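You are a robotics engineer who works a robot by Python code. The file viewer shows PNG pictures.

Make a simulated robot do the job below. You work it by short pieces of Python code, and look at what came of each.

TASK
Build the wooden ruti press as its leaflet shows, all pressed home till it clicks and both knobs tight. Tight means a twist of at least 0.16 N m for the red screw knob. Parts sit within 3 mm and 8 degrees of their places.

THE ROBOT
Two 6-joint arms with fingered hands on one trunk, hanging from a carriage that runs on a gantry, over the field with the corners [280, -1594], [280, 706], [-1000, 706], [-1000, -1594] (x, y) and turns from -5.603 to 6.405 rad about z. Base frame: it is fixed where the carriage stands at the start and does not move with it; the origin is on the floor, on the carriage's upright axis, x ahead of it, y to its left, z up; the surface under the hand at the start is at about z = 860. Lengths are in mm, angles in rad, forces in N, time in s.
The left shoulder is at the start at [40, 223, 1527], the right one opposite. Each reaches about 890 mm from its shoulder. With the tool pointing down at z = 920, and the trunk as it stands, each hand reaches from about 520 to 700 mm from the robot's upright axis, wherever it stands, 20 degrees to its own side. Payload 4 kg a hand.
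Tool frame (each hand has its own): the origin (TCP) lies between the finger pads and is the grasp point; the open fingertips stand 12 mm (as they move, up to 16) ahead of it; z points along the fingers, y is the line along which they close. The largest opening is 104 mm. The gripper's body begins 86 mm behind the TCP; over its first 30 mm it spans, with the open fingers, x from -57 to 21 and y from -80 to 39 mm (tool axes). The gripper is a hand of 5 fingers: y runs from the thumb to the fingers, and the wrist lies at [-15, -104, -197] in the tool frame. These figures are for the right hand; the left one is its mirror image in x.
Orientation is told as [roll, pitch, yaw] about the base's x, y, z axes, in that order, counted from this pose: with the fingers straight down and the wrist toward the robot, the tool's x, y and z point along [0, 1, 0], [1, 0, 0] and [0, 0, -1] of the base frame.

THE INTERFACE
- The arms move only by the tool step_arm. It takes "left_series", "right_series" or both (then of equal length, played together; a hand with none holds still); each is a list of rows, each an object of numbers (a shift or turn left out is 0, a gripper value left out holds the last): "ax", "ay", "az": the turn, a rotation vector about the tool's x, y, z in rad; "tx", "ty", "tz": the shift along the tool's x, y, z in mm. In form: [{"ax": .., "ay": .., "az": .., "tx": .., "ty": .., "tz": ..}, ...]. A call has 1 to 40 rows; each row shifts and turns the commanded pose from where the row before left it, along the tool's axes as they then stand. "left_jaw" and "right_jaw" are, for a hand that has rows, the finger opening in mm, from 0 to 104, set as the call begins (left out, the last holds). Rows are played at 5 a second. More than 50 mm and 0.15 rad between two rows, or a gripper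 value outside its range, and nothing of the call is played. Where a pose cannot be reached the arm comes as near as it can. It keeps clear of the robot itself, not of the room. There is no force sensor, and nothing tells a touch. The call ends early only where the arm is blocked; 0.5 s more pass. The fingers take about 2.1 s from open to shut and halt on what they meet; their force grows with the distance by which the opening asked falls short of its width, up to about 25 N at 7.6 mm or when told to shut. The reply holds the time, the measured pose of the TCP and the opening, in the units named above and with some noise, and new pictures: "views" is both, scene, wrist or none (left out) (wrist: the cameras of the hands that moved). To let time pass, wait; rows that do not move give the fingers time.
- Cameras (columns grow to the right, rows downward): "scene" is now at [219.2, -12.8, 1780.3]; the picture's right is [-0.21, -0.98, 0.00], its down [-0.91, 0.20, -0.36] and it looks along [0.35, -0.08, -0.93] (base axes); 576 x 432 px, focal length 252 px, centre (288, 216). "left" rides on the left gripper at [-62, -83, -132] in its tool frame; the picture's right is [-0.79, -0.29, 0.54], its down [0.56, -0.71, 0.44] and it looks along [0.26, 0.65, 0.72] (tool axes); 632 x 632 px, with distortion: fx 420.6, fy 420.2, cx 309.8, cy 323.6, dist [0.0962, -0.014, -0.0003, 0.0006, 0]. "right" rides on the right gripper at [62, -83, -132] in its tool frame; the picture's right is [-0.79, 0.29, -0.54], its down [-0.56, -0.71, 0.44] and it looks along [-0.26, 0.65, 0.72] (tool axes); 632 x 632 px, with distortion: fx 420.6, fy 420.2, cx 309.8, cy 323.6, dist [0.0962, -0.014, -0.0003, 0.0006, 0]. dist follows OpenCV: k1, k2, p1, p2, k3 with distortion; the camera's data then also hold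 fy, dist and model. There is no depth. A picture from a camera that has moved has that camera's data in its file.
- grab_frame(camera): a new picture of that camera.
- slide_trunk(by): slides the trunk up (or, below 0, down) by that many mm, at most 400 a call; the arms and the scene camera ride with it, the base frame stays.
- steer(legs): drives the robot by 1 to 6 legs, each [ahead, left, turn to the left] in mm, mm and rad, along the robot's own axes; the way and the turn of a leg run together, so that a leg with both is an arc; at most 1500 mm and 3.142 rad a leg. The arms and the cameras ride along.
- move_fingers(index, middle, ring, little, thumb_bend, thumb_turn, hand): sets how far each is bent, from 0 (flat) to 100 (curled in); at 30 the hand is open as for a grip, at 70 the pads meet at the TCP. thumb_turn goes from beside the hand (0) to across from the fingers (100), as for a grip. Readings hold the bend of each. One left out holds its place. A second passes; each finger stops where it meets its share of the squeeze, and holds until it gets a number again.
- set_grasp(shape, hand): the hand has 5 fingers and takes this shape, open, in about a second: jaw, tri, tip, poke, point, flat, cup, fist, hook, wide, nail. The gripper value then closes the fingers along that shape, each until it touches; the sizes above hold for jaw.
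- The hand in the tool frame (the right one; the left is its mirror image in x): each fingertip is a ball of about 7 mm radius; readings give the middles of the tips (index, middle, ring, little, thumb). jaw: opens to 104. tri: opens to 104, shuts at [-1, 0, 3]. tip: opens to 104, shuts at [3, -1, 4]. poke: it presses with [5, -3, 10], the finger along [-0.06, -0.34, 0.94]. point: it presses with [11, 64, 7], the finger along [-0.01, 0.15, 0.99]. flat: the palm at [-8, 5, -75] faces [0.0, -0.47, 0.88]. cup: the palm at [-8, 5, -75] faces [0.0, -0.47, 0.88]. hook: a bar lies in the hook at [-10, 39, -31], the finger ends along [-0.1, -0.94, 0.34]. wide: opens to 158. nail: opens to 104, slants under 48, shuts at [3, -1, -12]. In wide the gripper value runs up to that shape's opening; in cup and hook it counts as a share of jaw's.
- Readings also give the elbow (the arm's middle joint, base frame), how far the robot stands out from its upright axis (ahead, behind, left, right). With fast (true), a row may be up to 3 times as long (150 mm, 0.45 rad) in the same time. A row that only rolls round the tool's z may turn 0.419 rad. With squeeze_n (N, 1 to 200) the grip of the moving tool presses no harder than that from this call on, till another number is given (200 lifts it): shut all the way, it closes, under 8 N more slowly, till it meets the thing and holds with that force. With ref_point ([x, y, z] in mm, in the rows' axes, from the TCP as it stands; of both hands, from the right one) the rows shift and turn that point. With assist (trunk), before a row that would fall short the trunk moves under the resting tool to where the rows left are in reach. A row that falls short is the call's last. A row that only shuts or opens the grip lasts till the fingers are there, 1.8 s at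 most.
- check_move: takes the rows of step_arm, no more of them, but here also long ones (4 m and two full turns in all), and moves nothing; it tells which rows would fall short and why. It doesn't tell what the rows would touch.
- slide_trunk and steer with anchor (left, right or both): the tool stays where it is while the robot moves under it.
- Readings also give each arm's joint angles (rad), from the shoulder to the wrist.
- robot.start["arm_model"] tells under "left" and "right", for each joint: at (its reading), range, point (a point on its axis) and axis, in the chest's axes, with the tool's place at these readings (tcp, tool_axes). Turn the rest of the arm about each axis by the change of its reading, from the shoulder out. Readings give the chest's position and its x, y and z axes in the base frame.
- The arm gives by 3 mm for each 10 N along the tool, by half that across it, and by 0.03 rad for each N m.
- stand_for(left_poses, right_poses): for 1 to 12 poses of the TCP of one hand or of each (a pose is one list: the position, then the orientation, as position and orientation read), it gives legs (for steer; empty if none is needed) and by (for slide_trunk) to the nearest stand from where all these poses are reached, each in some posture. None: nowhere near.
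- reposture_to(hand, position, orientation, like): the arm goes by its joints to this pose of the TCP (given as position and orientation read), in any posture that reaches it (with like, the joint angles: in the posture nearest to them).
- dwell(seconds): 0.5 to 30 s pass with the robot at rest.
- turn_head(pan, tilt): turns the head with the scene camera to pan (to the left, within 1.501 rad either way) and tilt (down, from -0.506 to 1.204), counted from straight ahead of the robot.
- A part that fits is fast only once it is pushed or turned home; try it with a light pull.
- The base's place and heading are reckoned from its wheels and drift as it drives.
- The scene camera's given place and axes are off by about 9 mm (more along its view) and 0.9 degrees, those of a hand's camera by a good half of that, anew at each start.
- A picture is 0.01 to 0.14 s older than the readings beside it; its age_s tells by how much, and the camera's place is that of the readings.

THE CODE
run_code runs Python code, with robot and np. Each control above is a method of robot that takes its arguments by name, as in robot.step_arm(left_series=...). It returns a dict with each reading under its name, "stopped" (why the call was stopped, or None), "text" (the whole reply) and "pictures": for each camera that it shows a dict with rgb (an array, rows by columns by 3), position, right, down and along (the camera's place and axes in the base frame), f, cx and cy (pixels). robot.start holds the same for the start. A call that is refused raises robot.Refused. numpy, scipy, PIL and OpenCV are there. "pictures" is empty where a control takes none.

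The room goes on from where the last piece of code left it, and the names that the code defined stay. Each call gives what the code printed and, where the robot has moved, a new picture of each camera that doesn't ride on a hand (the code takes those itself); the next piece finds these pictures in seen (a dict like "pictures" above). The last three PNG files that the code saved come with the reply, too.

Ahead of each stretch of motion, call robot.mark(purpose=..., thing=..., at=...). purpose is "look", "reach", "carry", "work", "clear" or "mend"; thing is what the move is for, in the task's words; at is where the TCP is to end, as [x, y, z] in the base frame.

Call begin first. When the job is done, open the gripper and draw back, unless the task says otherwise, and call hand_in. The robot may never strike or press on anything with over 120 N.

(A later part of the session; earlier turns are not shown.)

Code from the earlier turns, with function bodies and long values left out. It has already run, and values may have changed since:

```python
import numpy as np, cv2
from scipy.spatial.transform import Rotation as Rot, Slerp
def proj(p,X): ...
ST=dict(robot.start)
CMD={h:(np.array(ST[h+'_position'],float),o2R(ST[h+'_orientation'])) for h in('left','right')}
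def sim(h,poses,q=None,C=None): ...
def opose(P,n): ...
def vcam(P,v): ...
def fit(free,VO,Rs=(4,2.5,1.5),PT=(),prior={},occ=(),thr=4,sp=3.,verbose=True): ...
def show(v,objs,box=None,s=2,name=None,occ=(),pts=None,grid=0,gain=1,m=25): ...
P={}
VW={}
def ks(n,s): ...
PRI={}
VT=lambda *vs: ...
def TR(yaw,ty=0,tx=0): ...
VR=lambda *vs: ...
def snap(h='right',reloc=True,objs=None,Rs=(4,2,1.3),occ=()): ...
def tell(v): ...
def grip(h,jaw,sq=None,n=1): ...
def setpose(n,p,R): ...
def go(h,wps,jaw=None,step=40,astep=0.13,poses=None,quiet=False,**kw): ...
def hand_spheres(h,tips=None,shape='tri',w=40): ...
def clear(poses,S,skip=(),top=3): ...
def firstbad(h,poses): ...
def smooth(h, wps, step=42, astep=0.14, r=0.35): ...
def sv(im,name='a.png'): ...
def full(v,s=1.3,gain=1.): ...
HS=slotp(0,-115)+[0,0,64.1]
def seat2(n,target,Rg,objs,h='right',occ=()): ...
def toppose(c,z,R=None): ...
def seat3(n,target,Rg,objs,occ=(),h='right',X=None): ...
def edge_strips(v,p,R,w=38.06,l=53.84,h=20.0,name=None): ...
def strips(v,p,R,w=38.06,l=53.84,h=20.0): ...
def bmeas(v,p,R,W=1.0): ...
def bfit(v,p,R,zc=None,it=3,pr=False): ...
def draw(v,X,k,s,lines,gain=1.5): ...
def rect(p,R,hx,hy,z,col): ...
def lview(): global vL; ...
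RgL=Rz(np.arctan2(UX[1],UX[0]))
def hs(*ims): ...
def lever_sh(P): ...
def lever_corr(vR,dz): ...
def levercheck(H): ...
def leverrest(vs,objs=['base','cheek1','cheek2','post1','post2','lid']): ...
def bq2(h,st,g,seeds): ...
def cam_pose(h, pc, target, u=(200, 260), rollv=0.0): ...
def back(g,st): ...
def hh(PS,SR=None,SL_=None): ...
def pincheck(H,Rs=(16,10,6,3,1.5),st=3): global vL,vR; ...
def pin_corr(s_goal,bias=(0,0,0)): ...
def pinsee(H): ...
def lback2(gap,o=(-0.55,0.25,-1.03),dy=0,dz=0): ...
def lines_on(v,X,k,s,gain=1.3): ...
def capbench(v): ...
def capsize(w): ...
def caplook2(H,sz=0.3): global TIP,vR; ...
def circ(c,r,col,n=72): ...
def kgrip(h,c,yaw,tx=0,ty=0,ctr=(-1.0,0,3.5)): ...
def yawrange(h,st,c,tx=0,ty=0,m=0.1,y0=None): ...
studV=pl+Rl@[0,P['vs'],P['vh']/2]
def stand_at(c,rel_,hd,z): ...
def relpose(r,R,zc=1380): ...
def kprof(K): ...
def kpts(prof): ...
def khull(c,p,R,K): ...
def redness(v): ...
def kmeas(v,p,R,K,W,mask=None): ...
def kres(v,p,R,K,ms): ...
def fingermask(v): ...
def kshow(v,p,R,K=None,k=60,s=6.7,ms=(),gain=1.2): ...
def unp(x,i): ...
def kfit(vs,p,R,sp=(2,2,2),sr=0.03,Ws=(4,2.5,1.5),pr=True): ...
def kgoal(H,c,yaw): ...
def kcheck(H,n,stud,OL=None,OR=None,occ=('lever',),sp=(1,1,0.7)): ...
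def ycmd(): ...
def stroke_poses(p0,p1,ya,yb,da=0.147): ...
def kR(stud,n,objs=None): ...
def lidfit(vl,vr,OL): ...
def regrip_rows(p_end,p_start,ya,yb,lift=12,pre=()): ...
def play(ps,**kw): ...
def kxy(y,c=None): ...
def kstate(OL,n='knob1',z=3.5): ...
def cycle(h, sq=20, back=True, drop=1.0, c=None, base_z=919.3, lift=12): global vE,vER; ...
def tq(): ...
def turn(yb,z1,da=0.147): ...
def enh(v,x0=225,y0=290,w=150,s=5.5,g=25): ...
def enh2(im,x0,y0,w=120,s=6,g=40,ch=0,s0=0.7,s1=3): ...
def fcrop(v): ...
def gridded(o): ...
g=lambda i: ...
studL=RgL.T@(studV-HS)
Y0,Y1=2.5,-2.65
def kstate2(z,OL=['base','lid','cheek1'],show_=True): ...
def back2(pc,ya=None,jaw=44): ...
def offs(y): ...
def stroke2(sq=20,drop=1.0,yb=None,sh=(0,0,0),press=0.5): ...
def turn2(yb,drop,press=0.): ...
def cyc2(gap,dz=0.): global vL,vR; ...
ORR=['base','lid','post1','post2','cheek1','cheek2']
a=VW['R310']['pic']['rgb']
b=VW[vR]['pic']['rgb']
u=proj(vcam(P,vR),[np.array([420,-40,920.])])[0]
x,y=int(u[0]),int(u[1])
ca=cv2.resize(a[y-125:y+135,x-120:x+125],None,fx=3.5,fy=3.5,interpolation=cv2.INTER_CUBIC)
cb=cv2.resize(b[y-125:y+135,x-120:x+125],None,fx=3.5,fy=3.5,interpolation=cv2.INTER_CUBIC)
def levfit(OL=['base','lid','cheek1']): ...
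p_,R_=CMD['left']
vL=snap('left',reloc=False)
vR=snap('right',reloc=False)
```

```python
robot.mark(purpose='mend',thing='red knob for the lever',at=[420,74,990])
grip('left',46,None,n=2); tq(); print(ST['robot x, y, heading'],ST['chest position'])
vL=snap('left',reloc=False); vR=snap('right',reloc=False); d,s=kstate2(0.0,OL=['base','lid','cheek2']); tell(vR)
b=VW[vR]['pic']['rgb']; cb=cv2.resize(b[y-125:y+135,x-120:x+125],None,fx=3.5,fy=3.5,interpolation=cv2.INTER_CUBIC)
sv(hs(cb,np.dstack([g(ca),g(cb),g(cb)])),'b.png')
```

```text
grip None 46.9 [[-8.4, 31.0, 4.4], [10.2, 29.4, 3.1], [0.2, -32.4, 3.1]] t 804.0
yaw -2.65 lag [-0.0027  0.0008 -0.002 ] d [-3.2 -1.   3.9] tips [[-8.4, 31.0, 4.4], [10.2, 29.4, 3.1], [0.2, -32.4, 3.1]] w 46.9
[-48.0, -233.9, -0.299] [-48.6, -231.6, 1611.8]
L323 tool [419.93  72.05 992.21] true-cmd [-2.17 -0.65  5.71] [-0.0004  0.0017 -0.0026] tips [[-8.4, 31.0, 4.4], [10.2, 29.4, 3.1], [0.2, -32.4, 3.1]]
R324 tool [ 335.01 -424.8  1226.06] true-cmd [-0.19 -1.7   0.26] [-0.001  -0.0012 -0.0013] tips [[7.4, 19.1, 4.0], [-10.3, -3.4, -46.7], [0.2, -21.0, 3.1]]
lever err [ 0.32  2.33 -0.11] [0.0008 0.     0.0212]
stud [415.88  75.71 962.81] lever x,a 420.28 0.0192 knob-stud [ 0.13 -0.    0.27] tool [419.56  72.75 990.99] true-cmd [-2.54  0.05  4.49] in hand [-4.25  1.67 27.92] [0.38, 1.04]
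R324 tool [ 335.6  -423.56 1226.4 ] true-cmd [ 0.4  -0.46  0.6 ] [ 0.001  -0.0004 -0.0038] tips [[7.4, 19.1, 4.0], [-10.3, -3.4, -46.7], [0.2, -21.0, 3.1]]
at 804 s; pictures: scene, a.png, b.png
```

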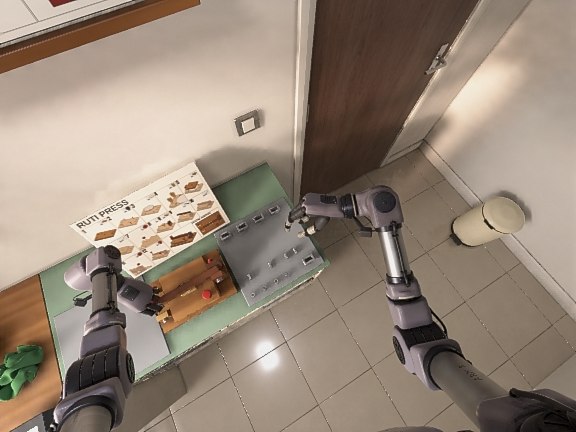

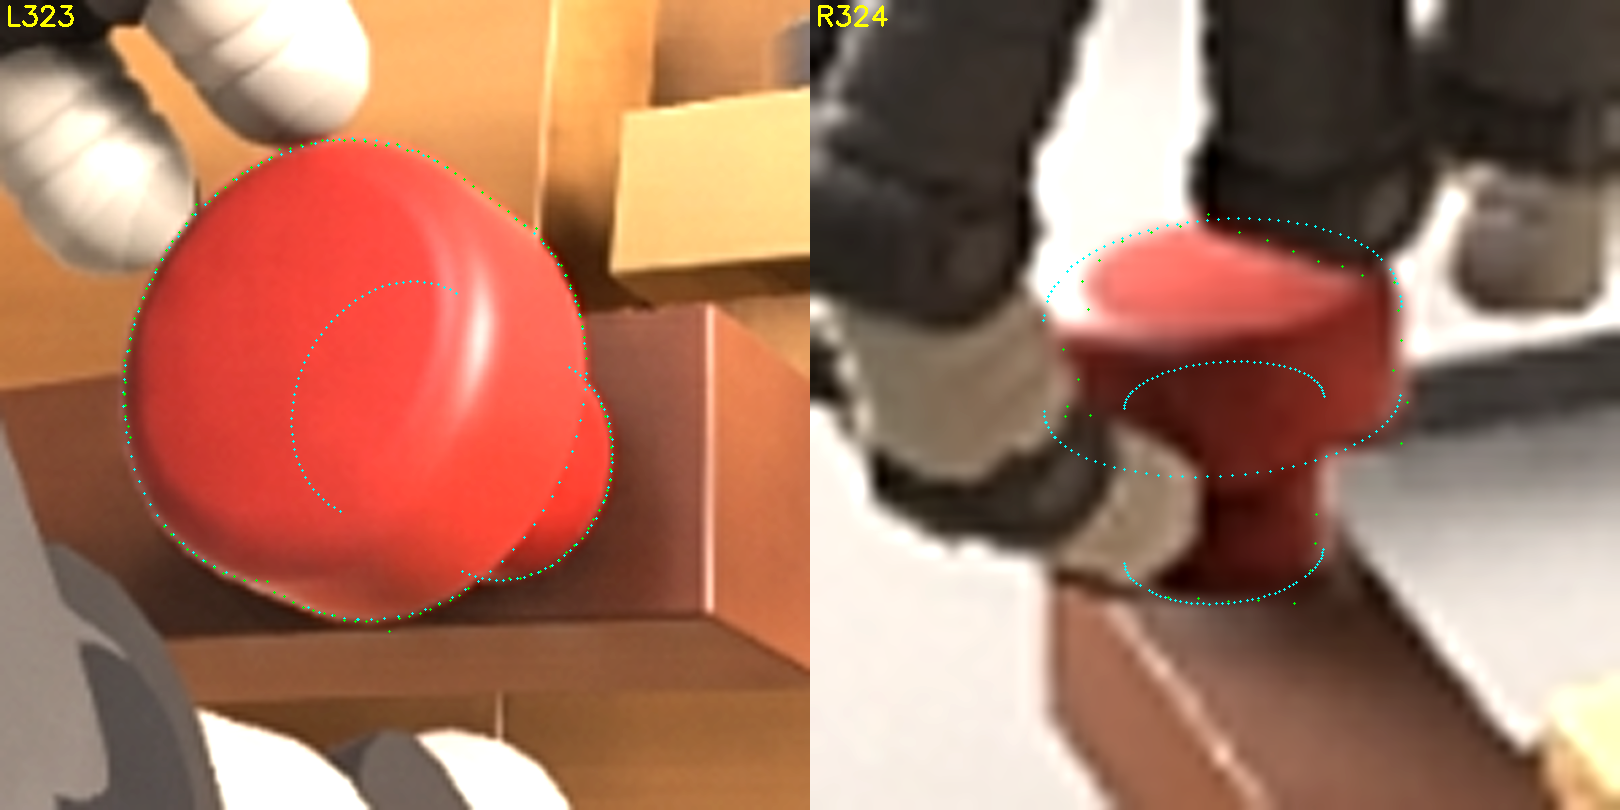

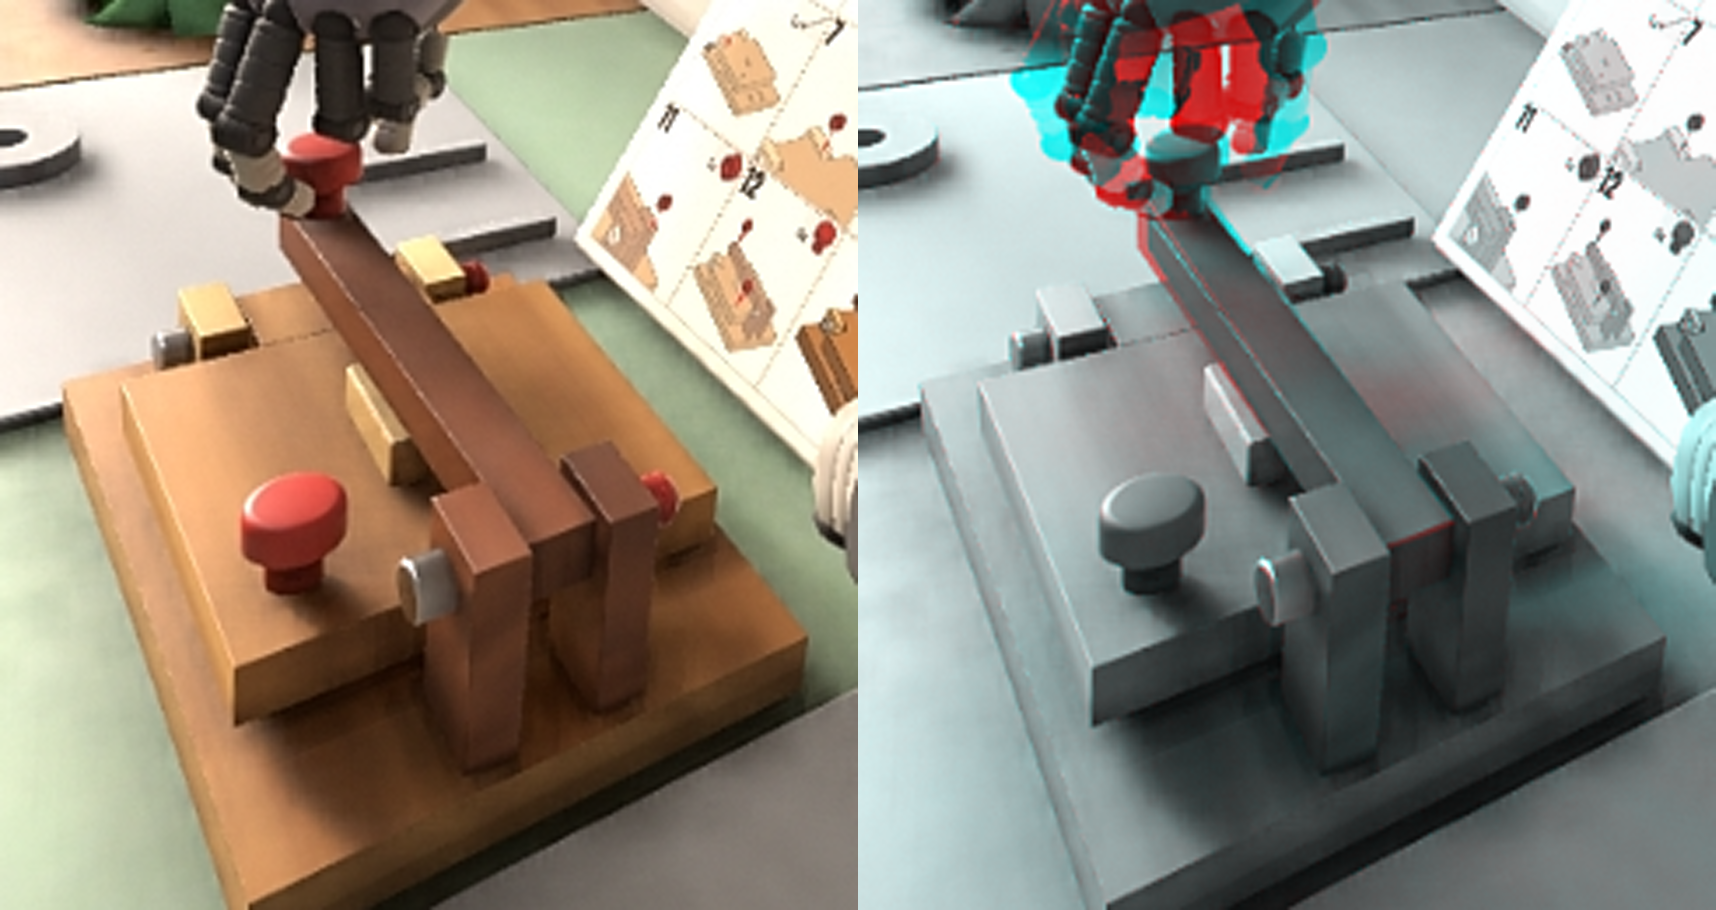

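```python
Y0=0.45
back2(np.array([418.9,73.8,985.6]),jaw=46)
vL=snap('left',reloc=False); vR=snap('right',reloc=False); d,s=kstate2(0.0,OL=['base','lid','cheek1']); tq()
```

```text
left pos [417.1  72.9 990.1] ori [-0.004  0.003  0.444] d [-1.8 -0.9  4.5] da [-0.005  0.001 -0.006] w 46.6 t 806.9 chest [-48.6, -231.5, 1611.8]
L325 tool [416.22  73.63 991.78] true-cmd [-2.68 -0.17  6.18] [-0.003  -0.0011 -0.0058] tips [[-7.7, 30.0, 3.6], [10.2, 29.4, 3.1], [-0.3, -31.0, 3.4]]
R326 tool [ 335.03 -424.49 1225.98] true-cmd [-0.17 -1.39  0.18] [-0.0008 -0.0012 -0.0014] tips [[7.4, 19.1, 4.0], [-10.3, -3.4, -46.7], [0.2, -21.0, 3.1]]
lever err [ 0.16  1.38 -0.11] [0.0016 0.     0.0208]
stud [415.81  74.74 962.99] lever x,a 420.12 0.0188 knob-stud [ 0.28  1.04 -0.4 ] tool [418.07  73.39 990.27] true-cmd [-0.83 -0.41  4.67] in hand [ 3.18 -0.8  27.66] [0.59, 0.8]
yaw 0.45 lag [-0.0049  0.001  -0.006 ] d [-1.8 -0.9  4.5] tips [[-7.7, 30.0, 3.6], [10.2, 29.4, 3.1], [-0.3, -31.0, 3.4]] w 46.6
at 807 s; pictures: scene, a.png
```

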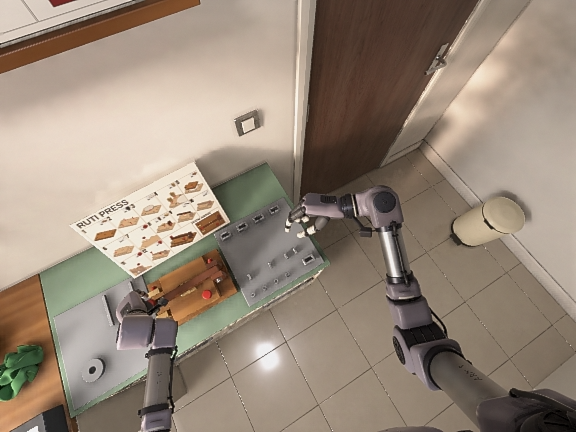

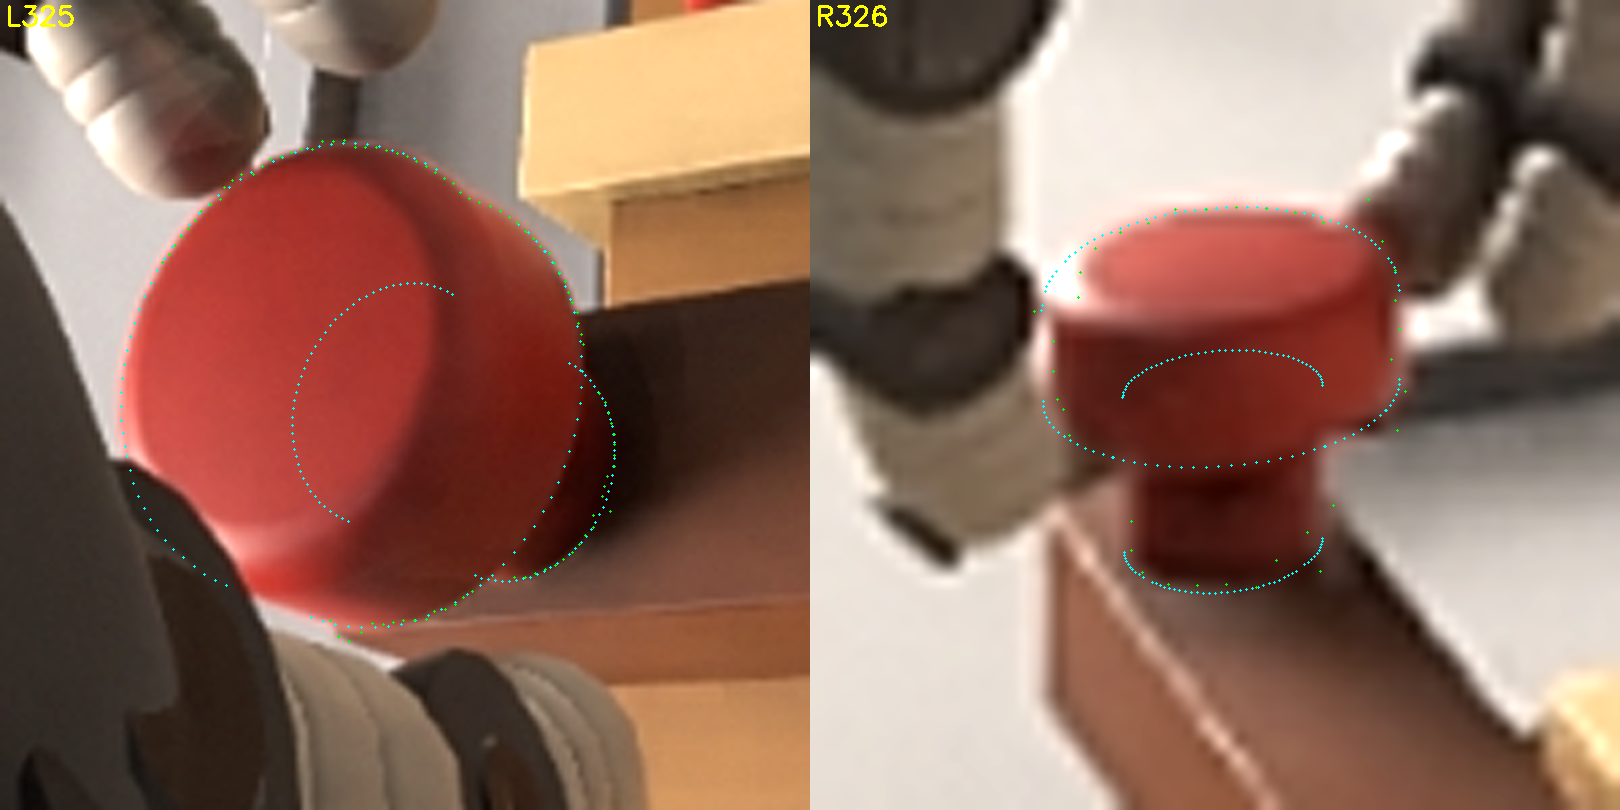

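```python
robot.mark(purpose='work',thing='red knob for the lever',at=[421,72,990])
grip('left',0,25); tq()
vL=snap('left',reloc=False); vR=snap('right',reloc=False); d,s=kstate2(0.0,show_=False); tell(vL); g0=vL
p_,R_=CMD['left']
go('left',None,poses=[(p_+[2,-0.5,0],TR(0.35)),(p_+[3.8,-1.0,0],TR(0.25)),(p_+[3.8,-1.0,0],TR(0.15))],quiet=True); tq()
vL=snap('left',reloc=False); vR=snap('right',reloc=False); d,s=kstate2(0.0); tell(vL)
sv(hs(gridded(fcrop(g0)),gridded(fcrop(vL))),'b.png')
```

```text
grip None 20.8 [[-6.9, 16.6, 4.3], [9.4, 18.2, 3.4], [0.3, -19.4, 2.7]] t 808.6
yaw 0.45 lag [-0.0005 -0.0013 -0.008 ] d [-1.4 -1.6  4.3] tips [[-6.9, 16.6, 4.3], [9.4, 18.2, 3.4], [0.3, -19.4, 2.7]] w 20.8
L327 tool [417.19  74.16 990.82] true-cmd [-1.71  0.36  5.22] [-0.0011 -0.0004 -0.0065] tips [[-6.9, 16.6, 4.3], [9.4, 18.2, 3.4], [0.3, -19.4, 2.7]]
R328 tool [ 335.02 -424.91 1226.05] true-cmd [-0.18 -1.81  0.25] [-0.001  -0.0012 -0.0014] tips [[7.4, 19.1, 4.0], [-10.3, -3.4, -46.7], [0.2, -21.0, 3.1]]
lever err [ 0.12  1.36 -0.11] [0.0005 0.     0.0194]
stud [416.07  74.74 962.76] lever x,a 420.08 0.0174 knob-stud [-0.15  0.6   0.69] tool [418.23  72.85 990.24] true-cmd [-0.67 -0.95  4.64] in hand [ 3.34 -1.12 26.78] [0.46, 0.79]
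L327 tool [418.23  72.85 990.24] true-cmd [-0.67 -0.95  4.64] [-0.0018 -0.0046 -0.01  ] tips [[-6.9, 16.6, 4.3], [9.4, 18.2, 3.4], [0.3, -19.4, 2.7]]
yaw 0.15 lag [-0.0007 -0.0021  0.009 ] d [-1.5 -0.3  5.7] tips [[-6.8, 17.7, 4.1], [9.2, 17.2, 3.6], [-5.2, -19.3, 3.6]] w 18.6
L329 tool [420.94  72.92 991.76] true-cmd [-1.76  0.12  6.16] [-0.0025 -0.002   0.0092] tips [[-6.8, 17.7, 4.1], [9.2, 17.2, 3.6], [-5.2, -19.3, 3.6]]
R330 tool [ 335.35 -424.69 1226.11] true-cmd [ 0.15 -1.59  0.31] [-0.0008 -0.0015 -0.0014] tips [[7.4, 19.1, 4.0], [-10.3, -3.4, -46.7], [0.2, -21.0, 3.1]]
lever err [-0.8  -0.45 -0.11] [ 0.0021  0.     -0.0115]
stud [422.02  72.94 963.11] lever x,a 419.16 -0.0135 knob-stud [ 0.2   0.46 -0.07] tool [422.51  72.27 990.83] true-cmd [-0.19 -0.53  5.23] in hand [ 1.3  -0.21 27.78] [0.39, 0.57]
L329 tool [422.51  72.27 990.83] true-cmd [-0.19 -0.53  5.23] [-0.0045 -0.004   0.0067] tips [[-6.8, 17.7, 4.1], [9.2, 17.2, 3.6], [-5.2, -19.3, 3.6]]
at 810 s; pictures: scene, a.png, b.png
```

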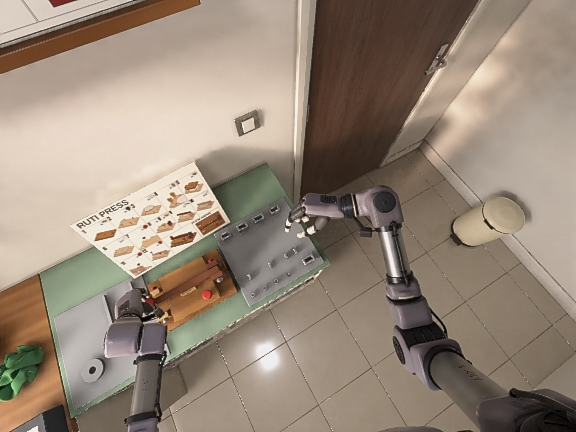

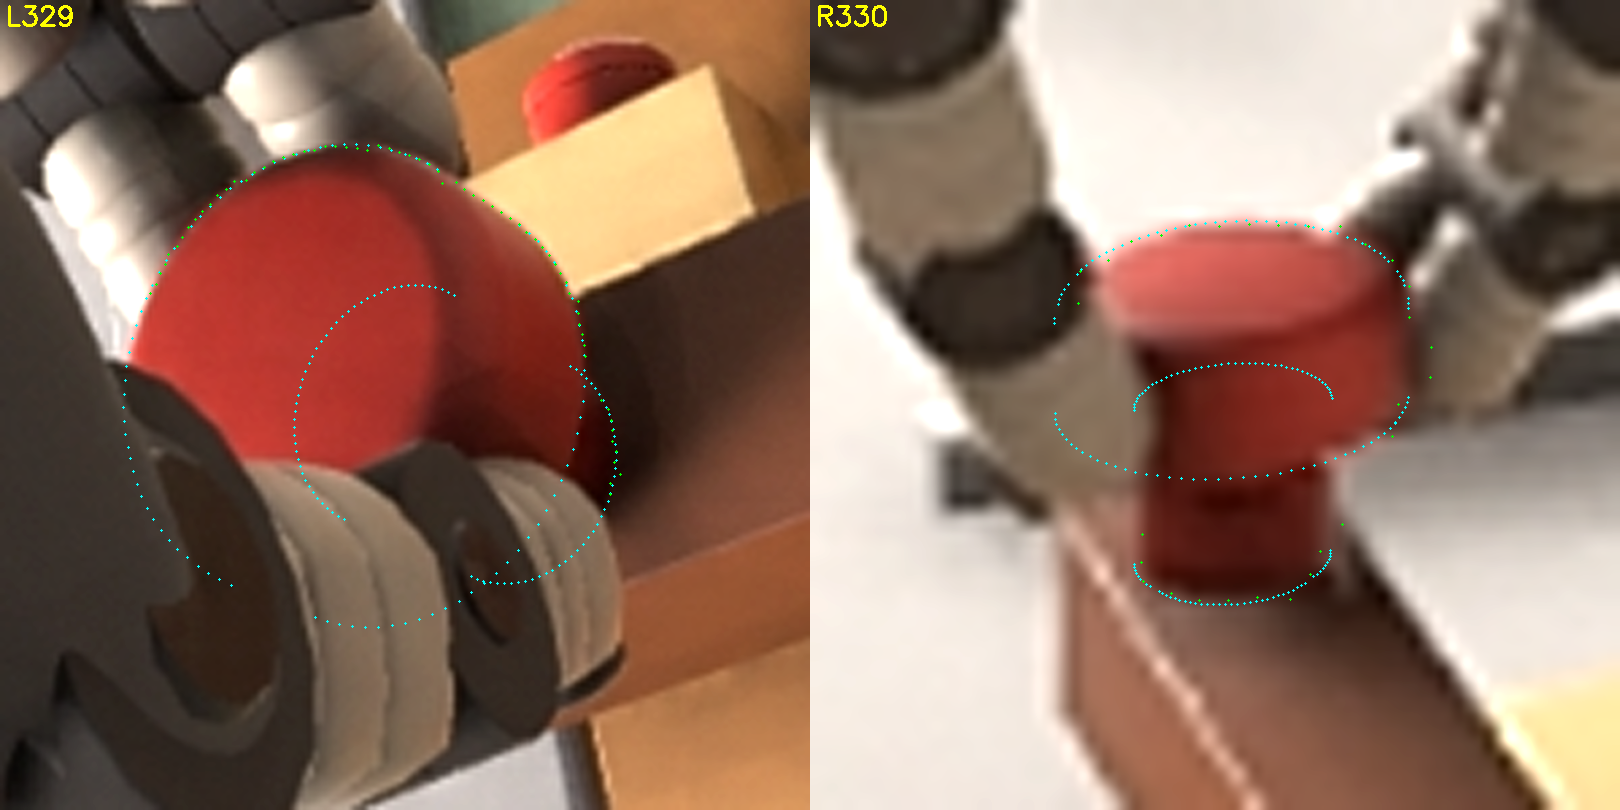

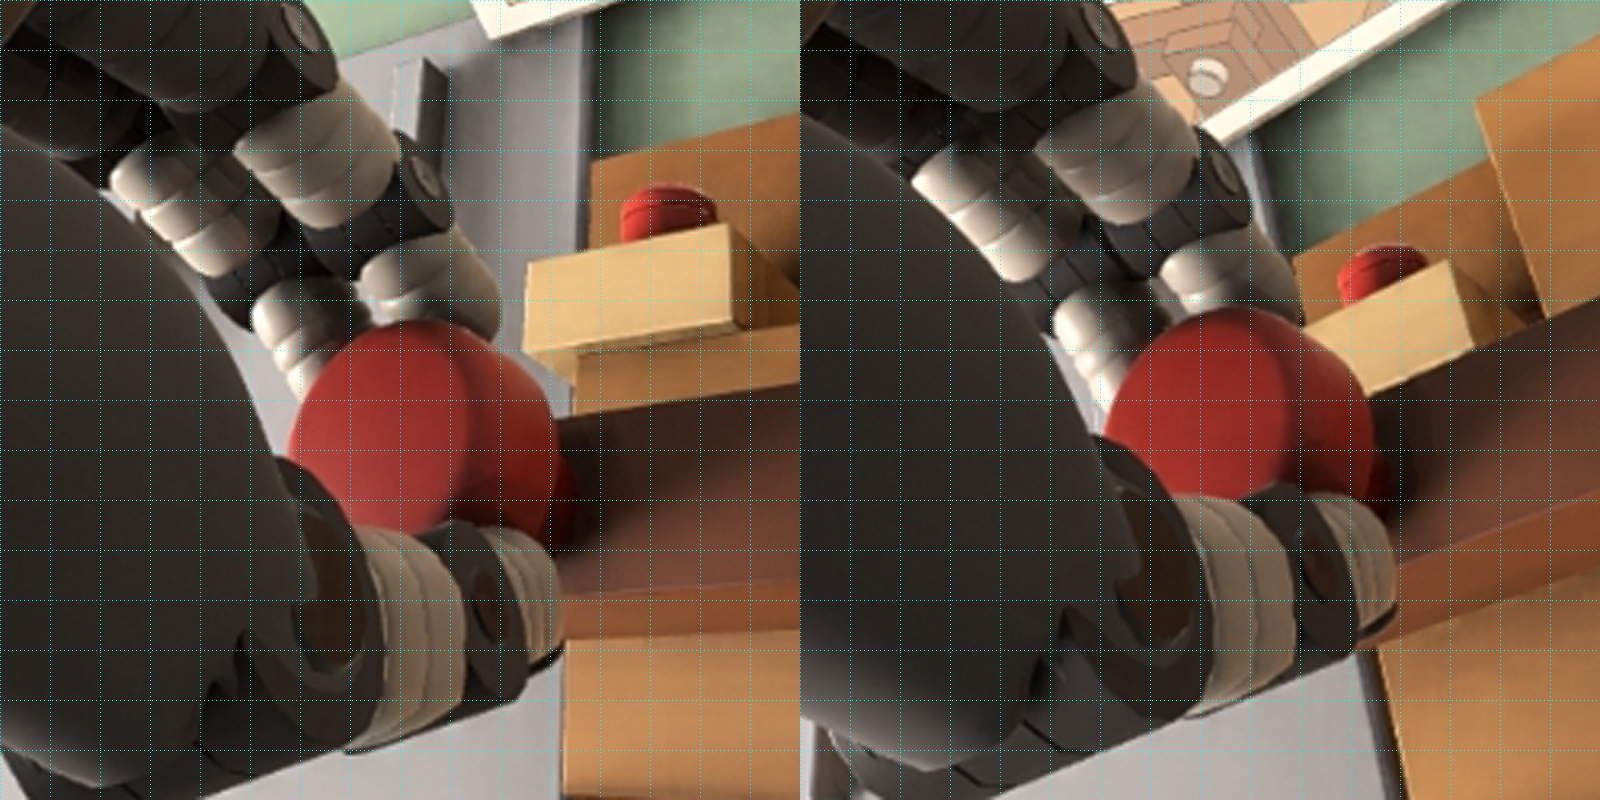

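```python
p_,R_=CMD['left']
go('left',None,poses=[(p_+[-1.9,0,0],R_)],quiet=True); tq()
vL=snap('left',reloc=False); vR=snap('right',reloc=False); d,s=kstate2(0.0); tell(vL)
robot.mark(purpose='clear',thing='red knob for the lever',at=[420,73,1080])
grip('left',46,None,n=2); tq()
vL=snap('left',reloc=False); vR=snap('right',reloc=False); d,s=kstate2(0.0); tell(vL)
```

```text
yaw 0.15 lag [-0.0027 -0.0024  0.013 ] d [-0.2 -0.8  4.6] tips [[-6.8, 17.7, 4.1], [10.0, 17.4, 3.9], [-3.9, -18.1, 2.7]] w 18.3
L331 tool [420.25  71.27 989.78] true-cmd [-0.55 -1.53  4.18] [-0.0037 -0.002   0.0106] tips [[-6.8, 17.7, 4.1], [10.0, 17.4, 3.9], [-3.9, -18.1, 2.7]]
R332 tool [ 335.46 -424.69 1226.22] true-cmd [ 0.26 -1.59  0.42] [-0.0007 -0.0016 -0.0014] tips [[7.4, 19.1, 4.0], [-10.3, -3.4, -46.7], [0.2, -21.0, 3.1]]
lever err [-0.57 -0.57 -0.11] [ 0.0004  0.     -0.0036]
stud [420.5   72.85 962.74] lever x,a 419.39 -0.0057 knob-stud [ 0.14  0.61 -0.12] tool [420.96  72.03 990.3 ] true-cmd [ 0.16 -0.77  4.7 ] in hand [ 1.65 -0.21 27.66] [0.34, 0.77]
L331 tool [420.96  72.03 990.3 ] true-cmd [ 0.16 -0.77  4.7 ] [-0.0059 -0.0051  0.0087] tips [[-6.8, 17.7, 4.1], [10.0, 17.4, 3.9], [-3.9, -18.1, 2.7]]
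grip None 45.8 [[-8.0, 29.9, 3.4], [10.5, 30.1, 3.9], [0.2, -31.4, 3.1]] t 812.1
yaw 0.15 lag [-0.0013  0.0018  0.001 ] d [-2.1 -2.8  4.9] tips [[-8.0, 29.9, 3.4], [10.5, 30.1, 3.9], [0.2, -31.4, 3.1]] w 45.8
L333 tool [418.81  72.19 990.06] true-cmd [-1.99 -0.61  4.46] [-0.0014  0.0006 -0.0002] tips [[-8.0, 29.9, 3.4], [10.5, 30.1, 3.9], [0.2, -31.4, 3.1]]
R334 tool [ 335.02 -424.8  1226.06] true-cmd [-0.18 -1.7   0.26] [-0.0009 -0.0012 -0.0014] tips [[7.4, 19.1, 4.0], [-10.3, -3.4, -46.7], [0.2, -21.0, 3.1]]
lever err [ 0.84 -0.42 -0.11] [0.0026 0.     0.0087]
stud [419.17  72.97 963.22] lever x,a 420.8 0.0067 knob-stud [0.15 0.08 0.06] tool [419.44  71.31 989.82] true-cmd [-1.36 -1.49  4.22] in hand [ 1.84  0.1  26.53] [0.39, 0.57]
L333 tool [419.44  71.31 989.82] true-cmd [-1.36 -1.49  4.22] [-0.0038 -0.0021 -0.0026] tips [[-8.0, 29.9, 3.4], [10.5, 30.1, 3.9], [0.2, -31.4, 3.1]]
at 812 s; pictures: scene, a.png
```

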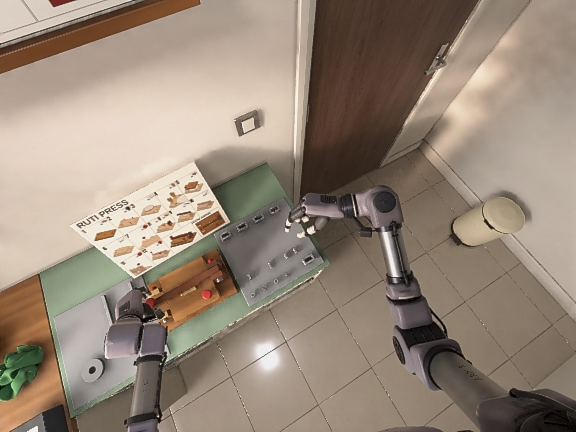

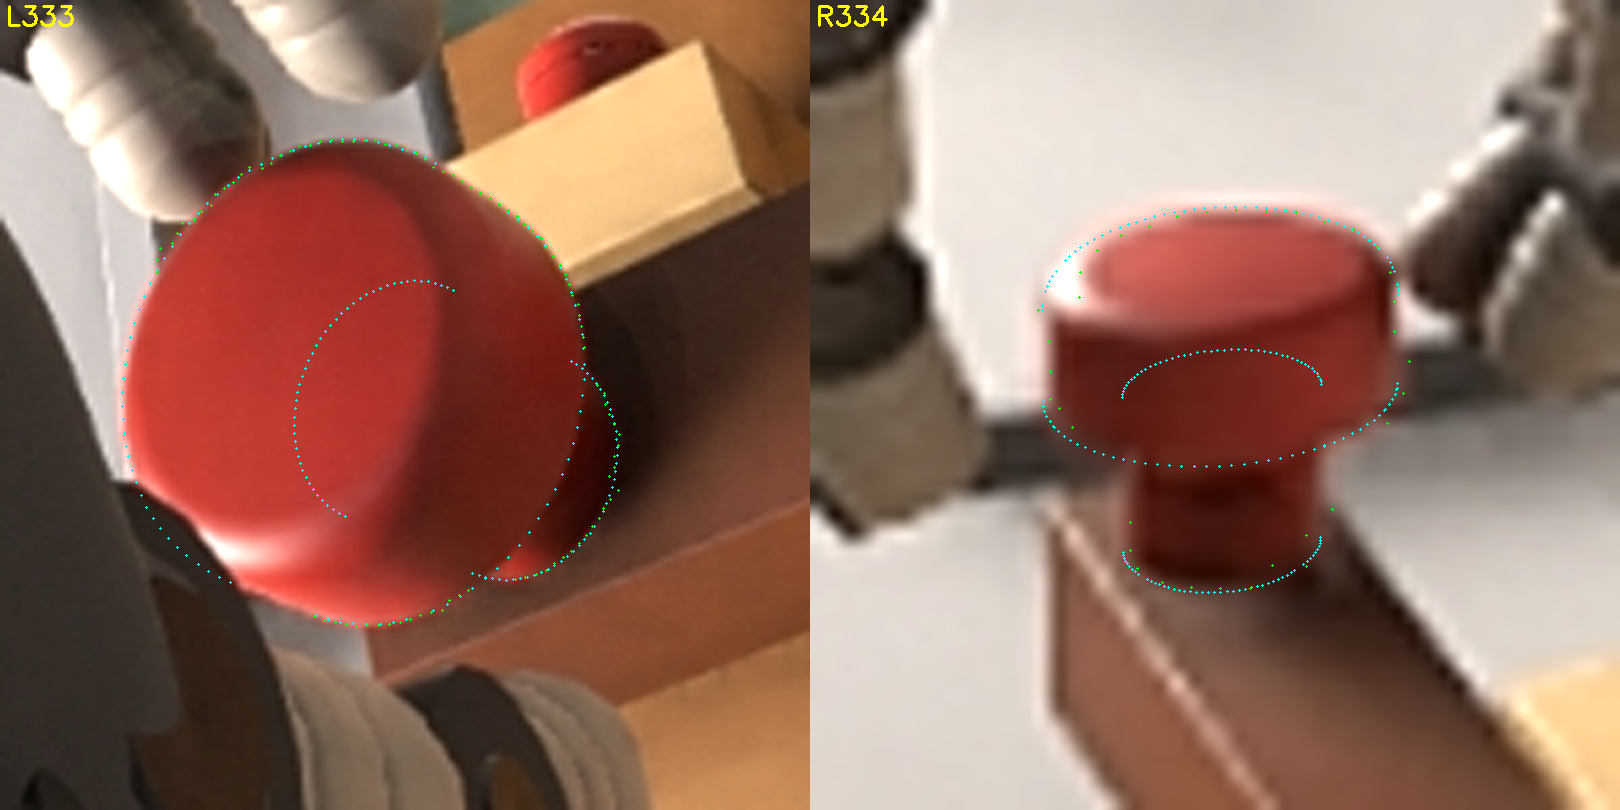

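```python
p_,R_=CMD['left']; end=(np.array([265.,10,1100]),TR(-0.1))
robot.mark(purpose='clear',thing='ruti press',at=[265,10,1104])
ps=smooth('left',[(p_+[0,0,60],R_),(np.array([360.,50,1090]),TR(0.05)),end],step=36)
ps=[(p_+[0,0,10],R_)]+ps
S=hand_spheres('left',ST['left_fingertips'])
print(len(ps),[q[0].round() for q in ps],clear([(q[0]+[-1.4,-1.5,4.2],q[1]) for q in ps],S),sim('left',ps),firstbad('left',ps))
if firstbad('left',ps)[0] is None:
    go('left',None,poses=ps)
    vL=snap('left',reloc=False); vR=snap('right',reloc=False)
    sv(hs(full(vL,1.4),full(vR,1.4)))
```

```text
8 [array([421.,  73., 996.]), array([ 421.,   73., 1019.]), array([ 411.,   69., 1051.]), array([ 386.,   60., 1071.]), array([ 358.,   49., 1087.]), array([ 327.,   36., 1093.]), array([ 296.,   23., 1097.]), array([ 265.,   10., 1100.])] [(7.9, 'knob2', 14, 0), (26.8, 'lever', 14, 0), (65.6, 'cheek2', 14, 0)] {'margin': np.float64(0.27), 'err': np.float64(0.0), 'jump': np.float64(0.14), 'q': array([-0.82,  0.2 ,  0.  ,  2.24, -0.13, -0.81,  0.45])} (None, '')
left pos [ 263.     9.3 1106.2] ori [-0.001 -0.001 -0.101] d [-2.  -0.7  6.2] da [-0.001 -0.001 -0.001] w 45.8 t 814.2 chest [-48.5, -231.5, 1611.8]
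L335 tool [ 263.51   11.87 1106.67] true-cmd [-1.49  1.87  6.67] [-0.0003 -0.0021 -0.0034] tips [[-8.0, 29.9, 3.4], [10.5, 30.1, 3.9], [0.2, -31.4, 3.1]]
R336 tool [ 335.21 -424.66 1226.09] true-cmd [ 0.01 -1.56  0.29] [-0.0006 -0.0012 -0.0012] tips [[7.4, 19.1, 4.0], [-10.3, -3.4, -46.7], [0.2, -21.0, 3.1]]
at 814 s; pictures: scene, a.png
```

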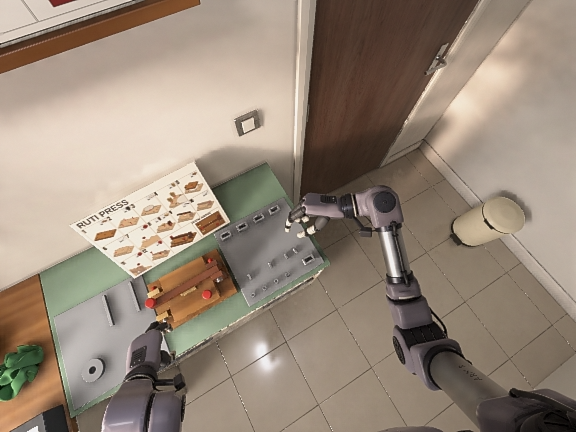

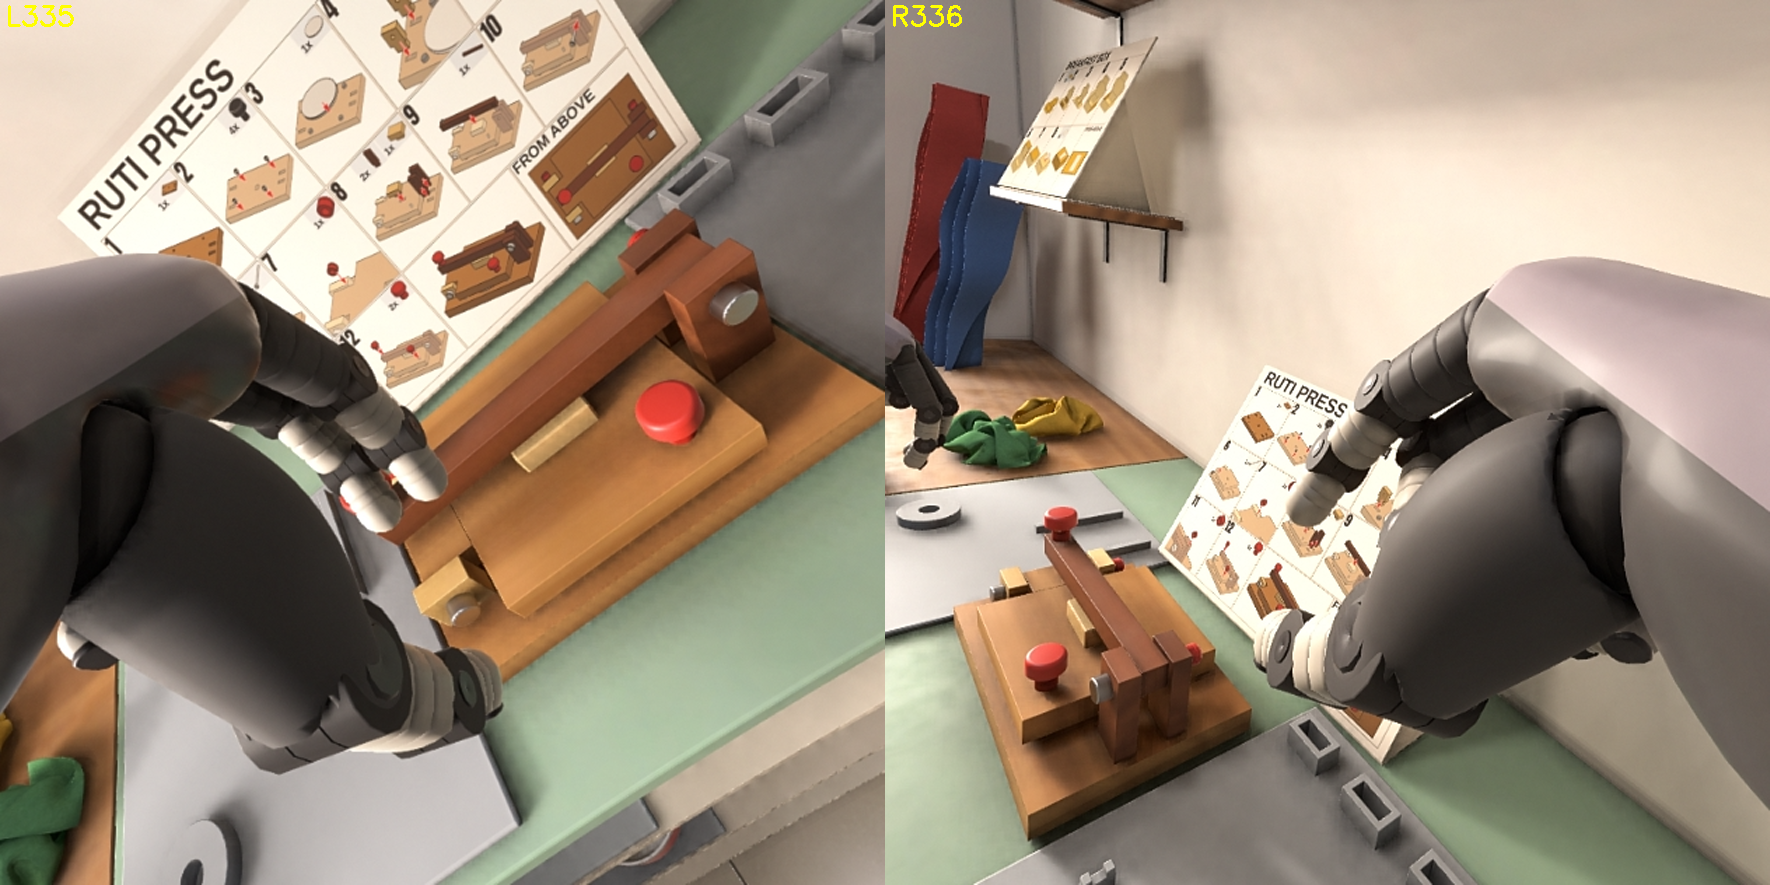

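```python
FX=['base','post1','post2','cheek2','cheek1']
pr=dict(PRI,**{k:(0,3) for k in VT(vL)},**{k:(0,0.004) for k in VR(vL)})
fit(VT(vL)+VR(vL)+VT(vR)+VR(vR),{vL:FX,vR:FX},Rs=(8,5,3,1.5),sp=2,prior=pr,occ=['lid','lever','knob1','knob2','block'])
fit(ks('lid','x y a')+ks('lever','x y z a rx')+VT(vL)+VR(vL)+VT(vR)+VR(vR),{vL:FX+['lid','lever'],vR:FX+['lid','lever']},Rs=(4,2.5,1.5),sp=2,prior=pr,occ=['knob1','knob2','block'])
setpose('block',*opose(P,'lid'))
p,R=opose(P,'lever'); print('lever err',(p-HS).round(2),Rot.from_matrix(R@RgL.T).as_rotvec().round(4),'stud',(p+R@studL-studV).round(2))
print('lid err',P['lid.x']-420.29,P['lid.y']+33.44,P['lid.a']+0.002)
for n_ in('pinS','pinL','cap1','cap2'): print(n_,opose(P,n_)[0].round(2),opose(P,n_)[1][:,2].round(3))
sv(show(vL,FX+['lid','lever','block','pinS','pinL','cap1','cap2'],box=(250,130,632,500),s=3.2,occ=['knob1','knob2']))
sv(show(vR,FX+['lid','lever','block','pinS','pinL','cap1','cap2'],box=(40,350,290,610),s=4.6,occ=['knob1','knob2']),'b.png')
```

```text
edges {'R336': (629, 0.18), 'L335': (587, 0.19)} pts 
L335.t0=0.86(0.56)  L335.t1=-1.13(0.63)  L335.t2=-0.76(0.37)  L335.r0=-0.0022(0.0013)  L335.r1=0.0006(0.0017)  L335.r2=-0.0005(0.0010)  R336.t0=0.04(0.47)  R336.t1=1.13(0.40)  R336.t2=0.02(0.49)  R336.r0=0.0021(0.0008)  R336.r1=0.0004(0.0010)  R336.r2=-0.0022(0.0006)
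edges {'R336': (1117, 0.19), 'L335': (1048, 0.18)} pts 
lid.x=419.93(0.07)  lid.y=-34.67(0.09)  lid.a=-0.0109(0.0010)  lever.x=420.52(0.22)  lever.y=-149.89(0.17)  lever.z=951.67(0.27)  lever.a=0.0074(0.0019)  lever.rx=0.0024(0.0027)  L335.t0=0.77(0.33)  L335.t1=-1.32(0.57)  L335.t2=-0.68(0.27)  L335.r0=-0.0018(0.0011)  L335.r1=0.0003(0.0010)  L335.r2=-0.0003(0.0009)  R336.t0=0.21(0.42)  R336.t1=1.35(0.33)  R336.t2=0.01(0.45)  R336.r0=0.0018(0.0007)  R336.r1=0.0007(0.0008)  R336.r2=-0.0021(0.0005)
lever err [ 0.57 -1.23  0.27] [0.0024 0.     0.0094] stud [-1.53 -1.27  0.81]
lid err -0.35932680734515543 -1.233019761436367 -0.008877543429353518
pinS [ 389.06 -149.6   950.71] [-1.     0.002  0.   ]
pinL [366.4  80.4 906.8] [-1.     0.002  0.   ]
cap1 [ 452.95 -150.18  950.39] [ 1.    -0.006  0.001]
cap2 [476.15  80.28 906.8 ] [ 1.    -0.002  0.   ]
at 814 s; pictures: a.png, b.png
```

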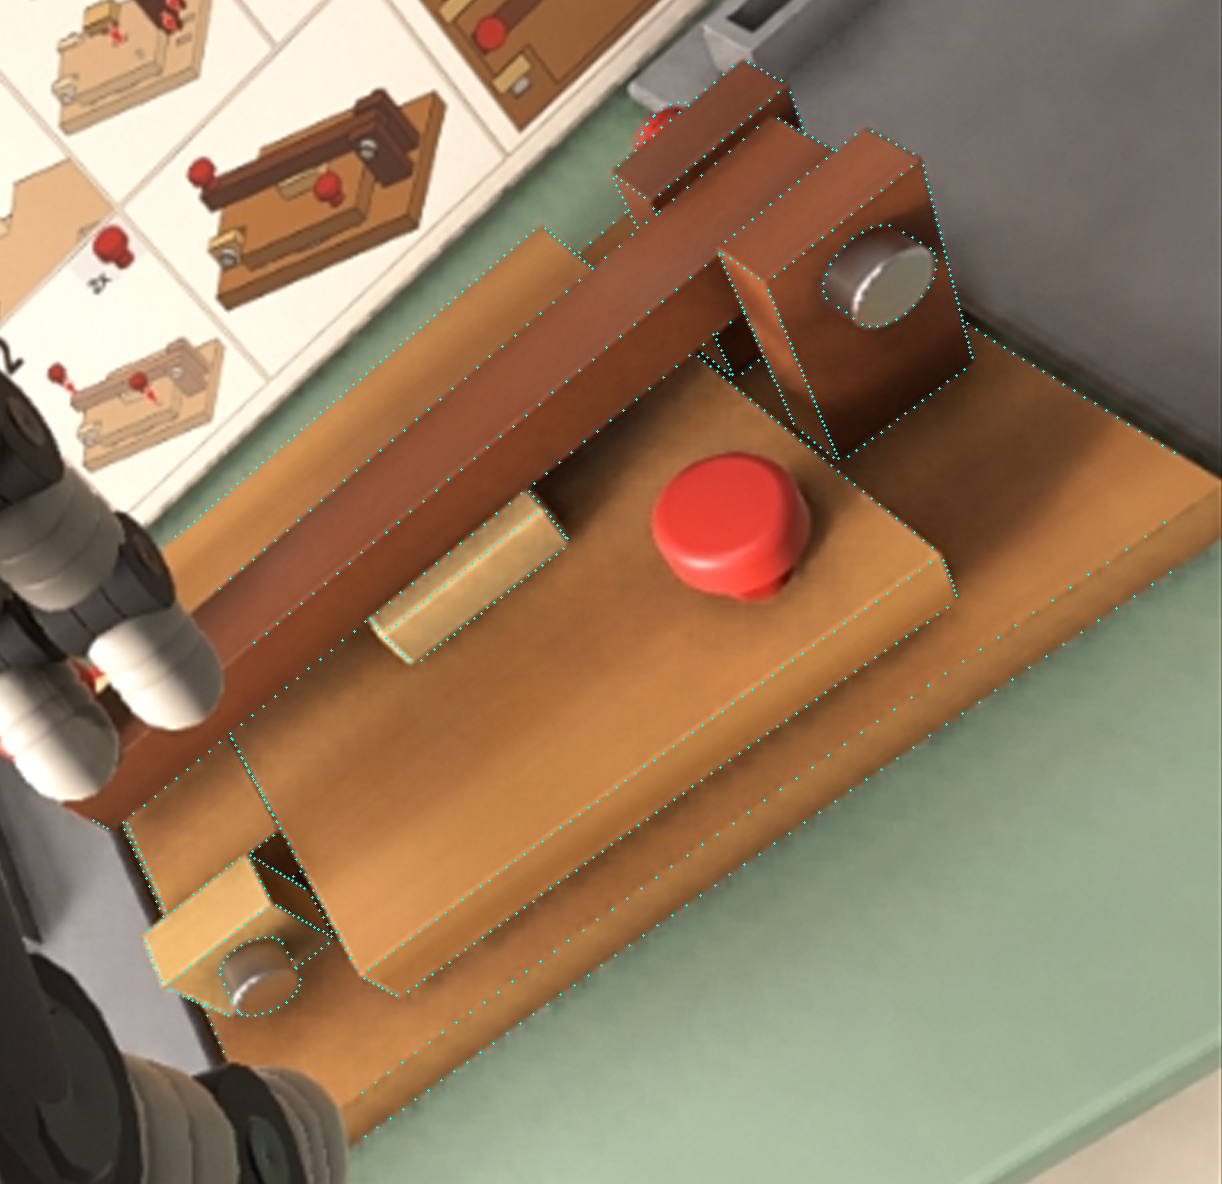

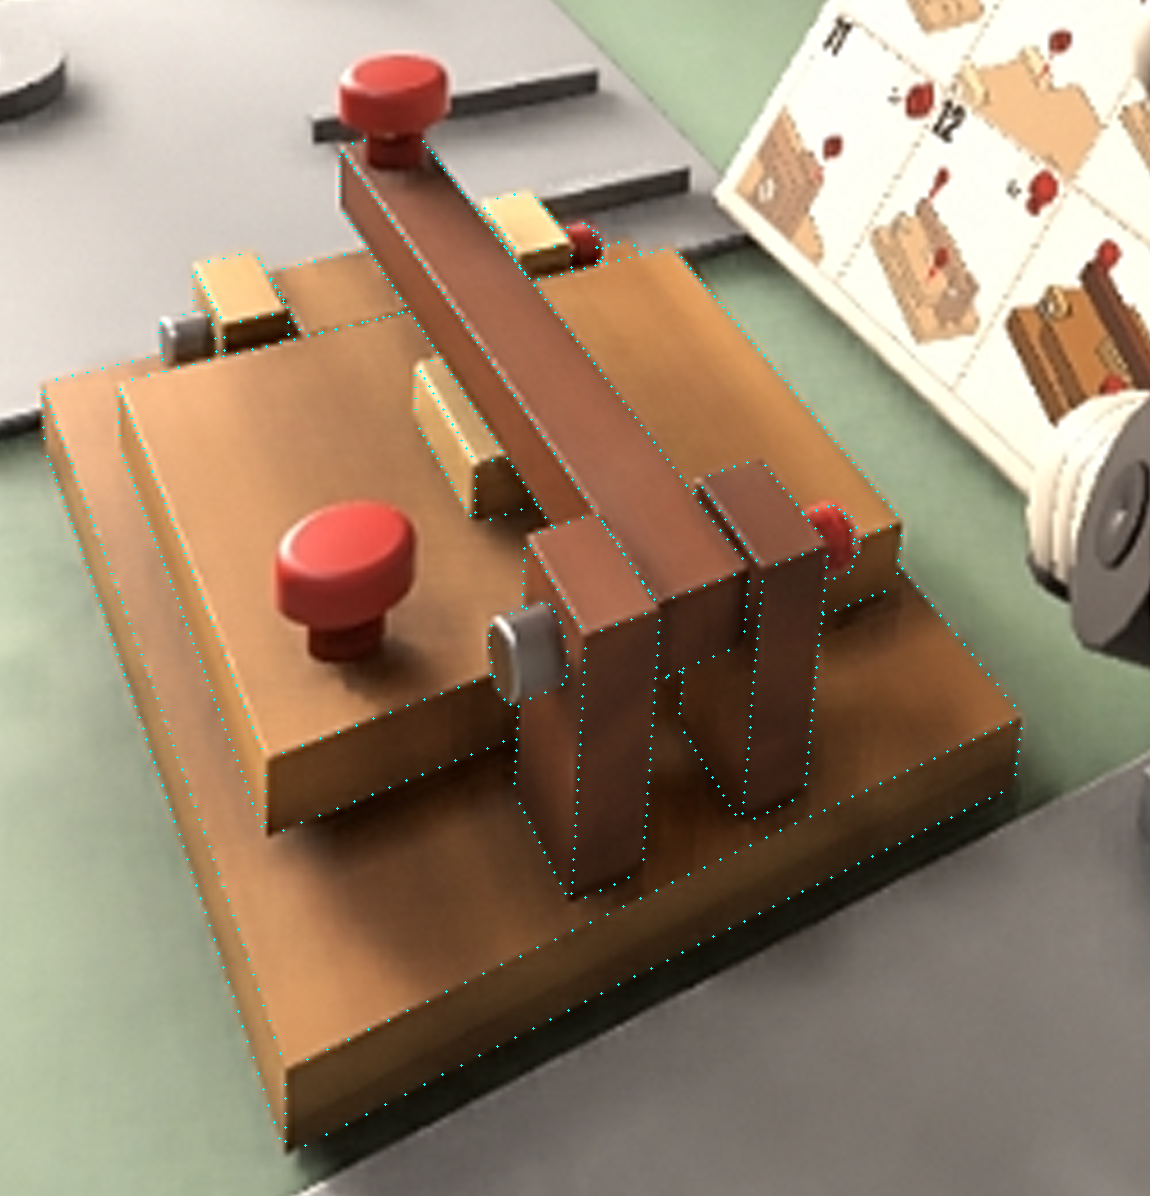

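Request:
hand_in()

```text
Handed in.
```

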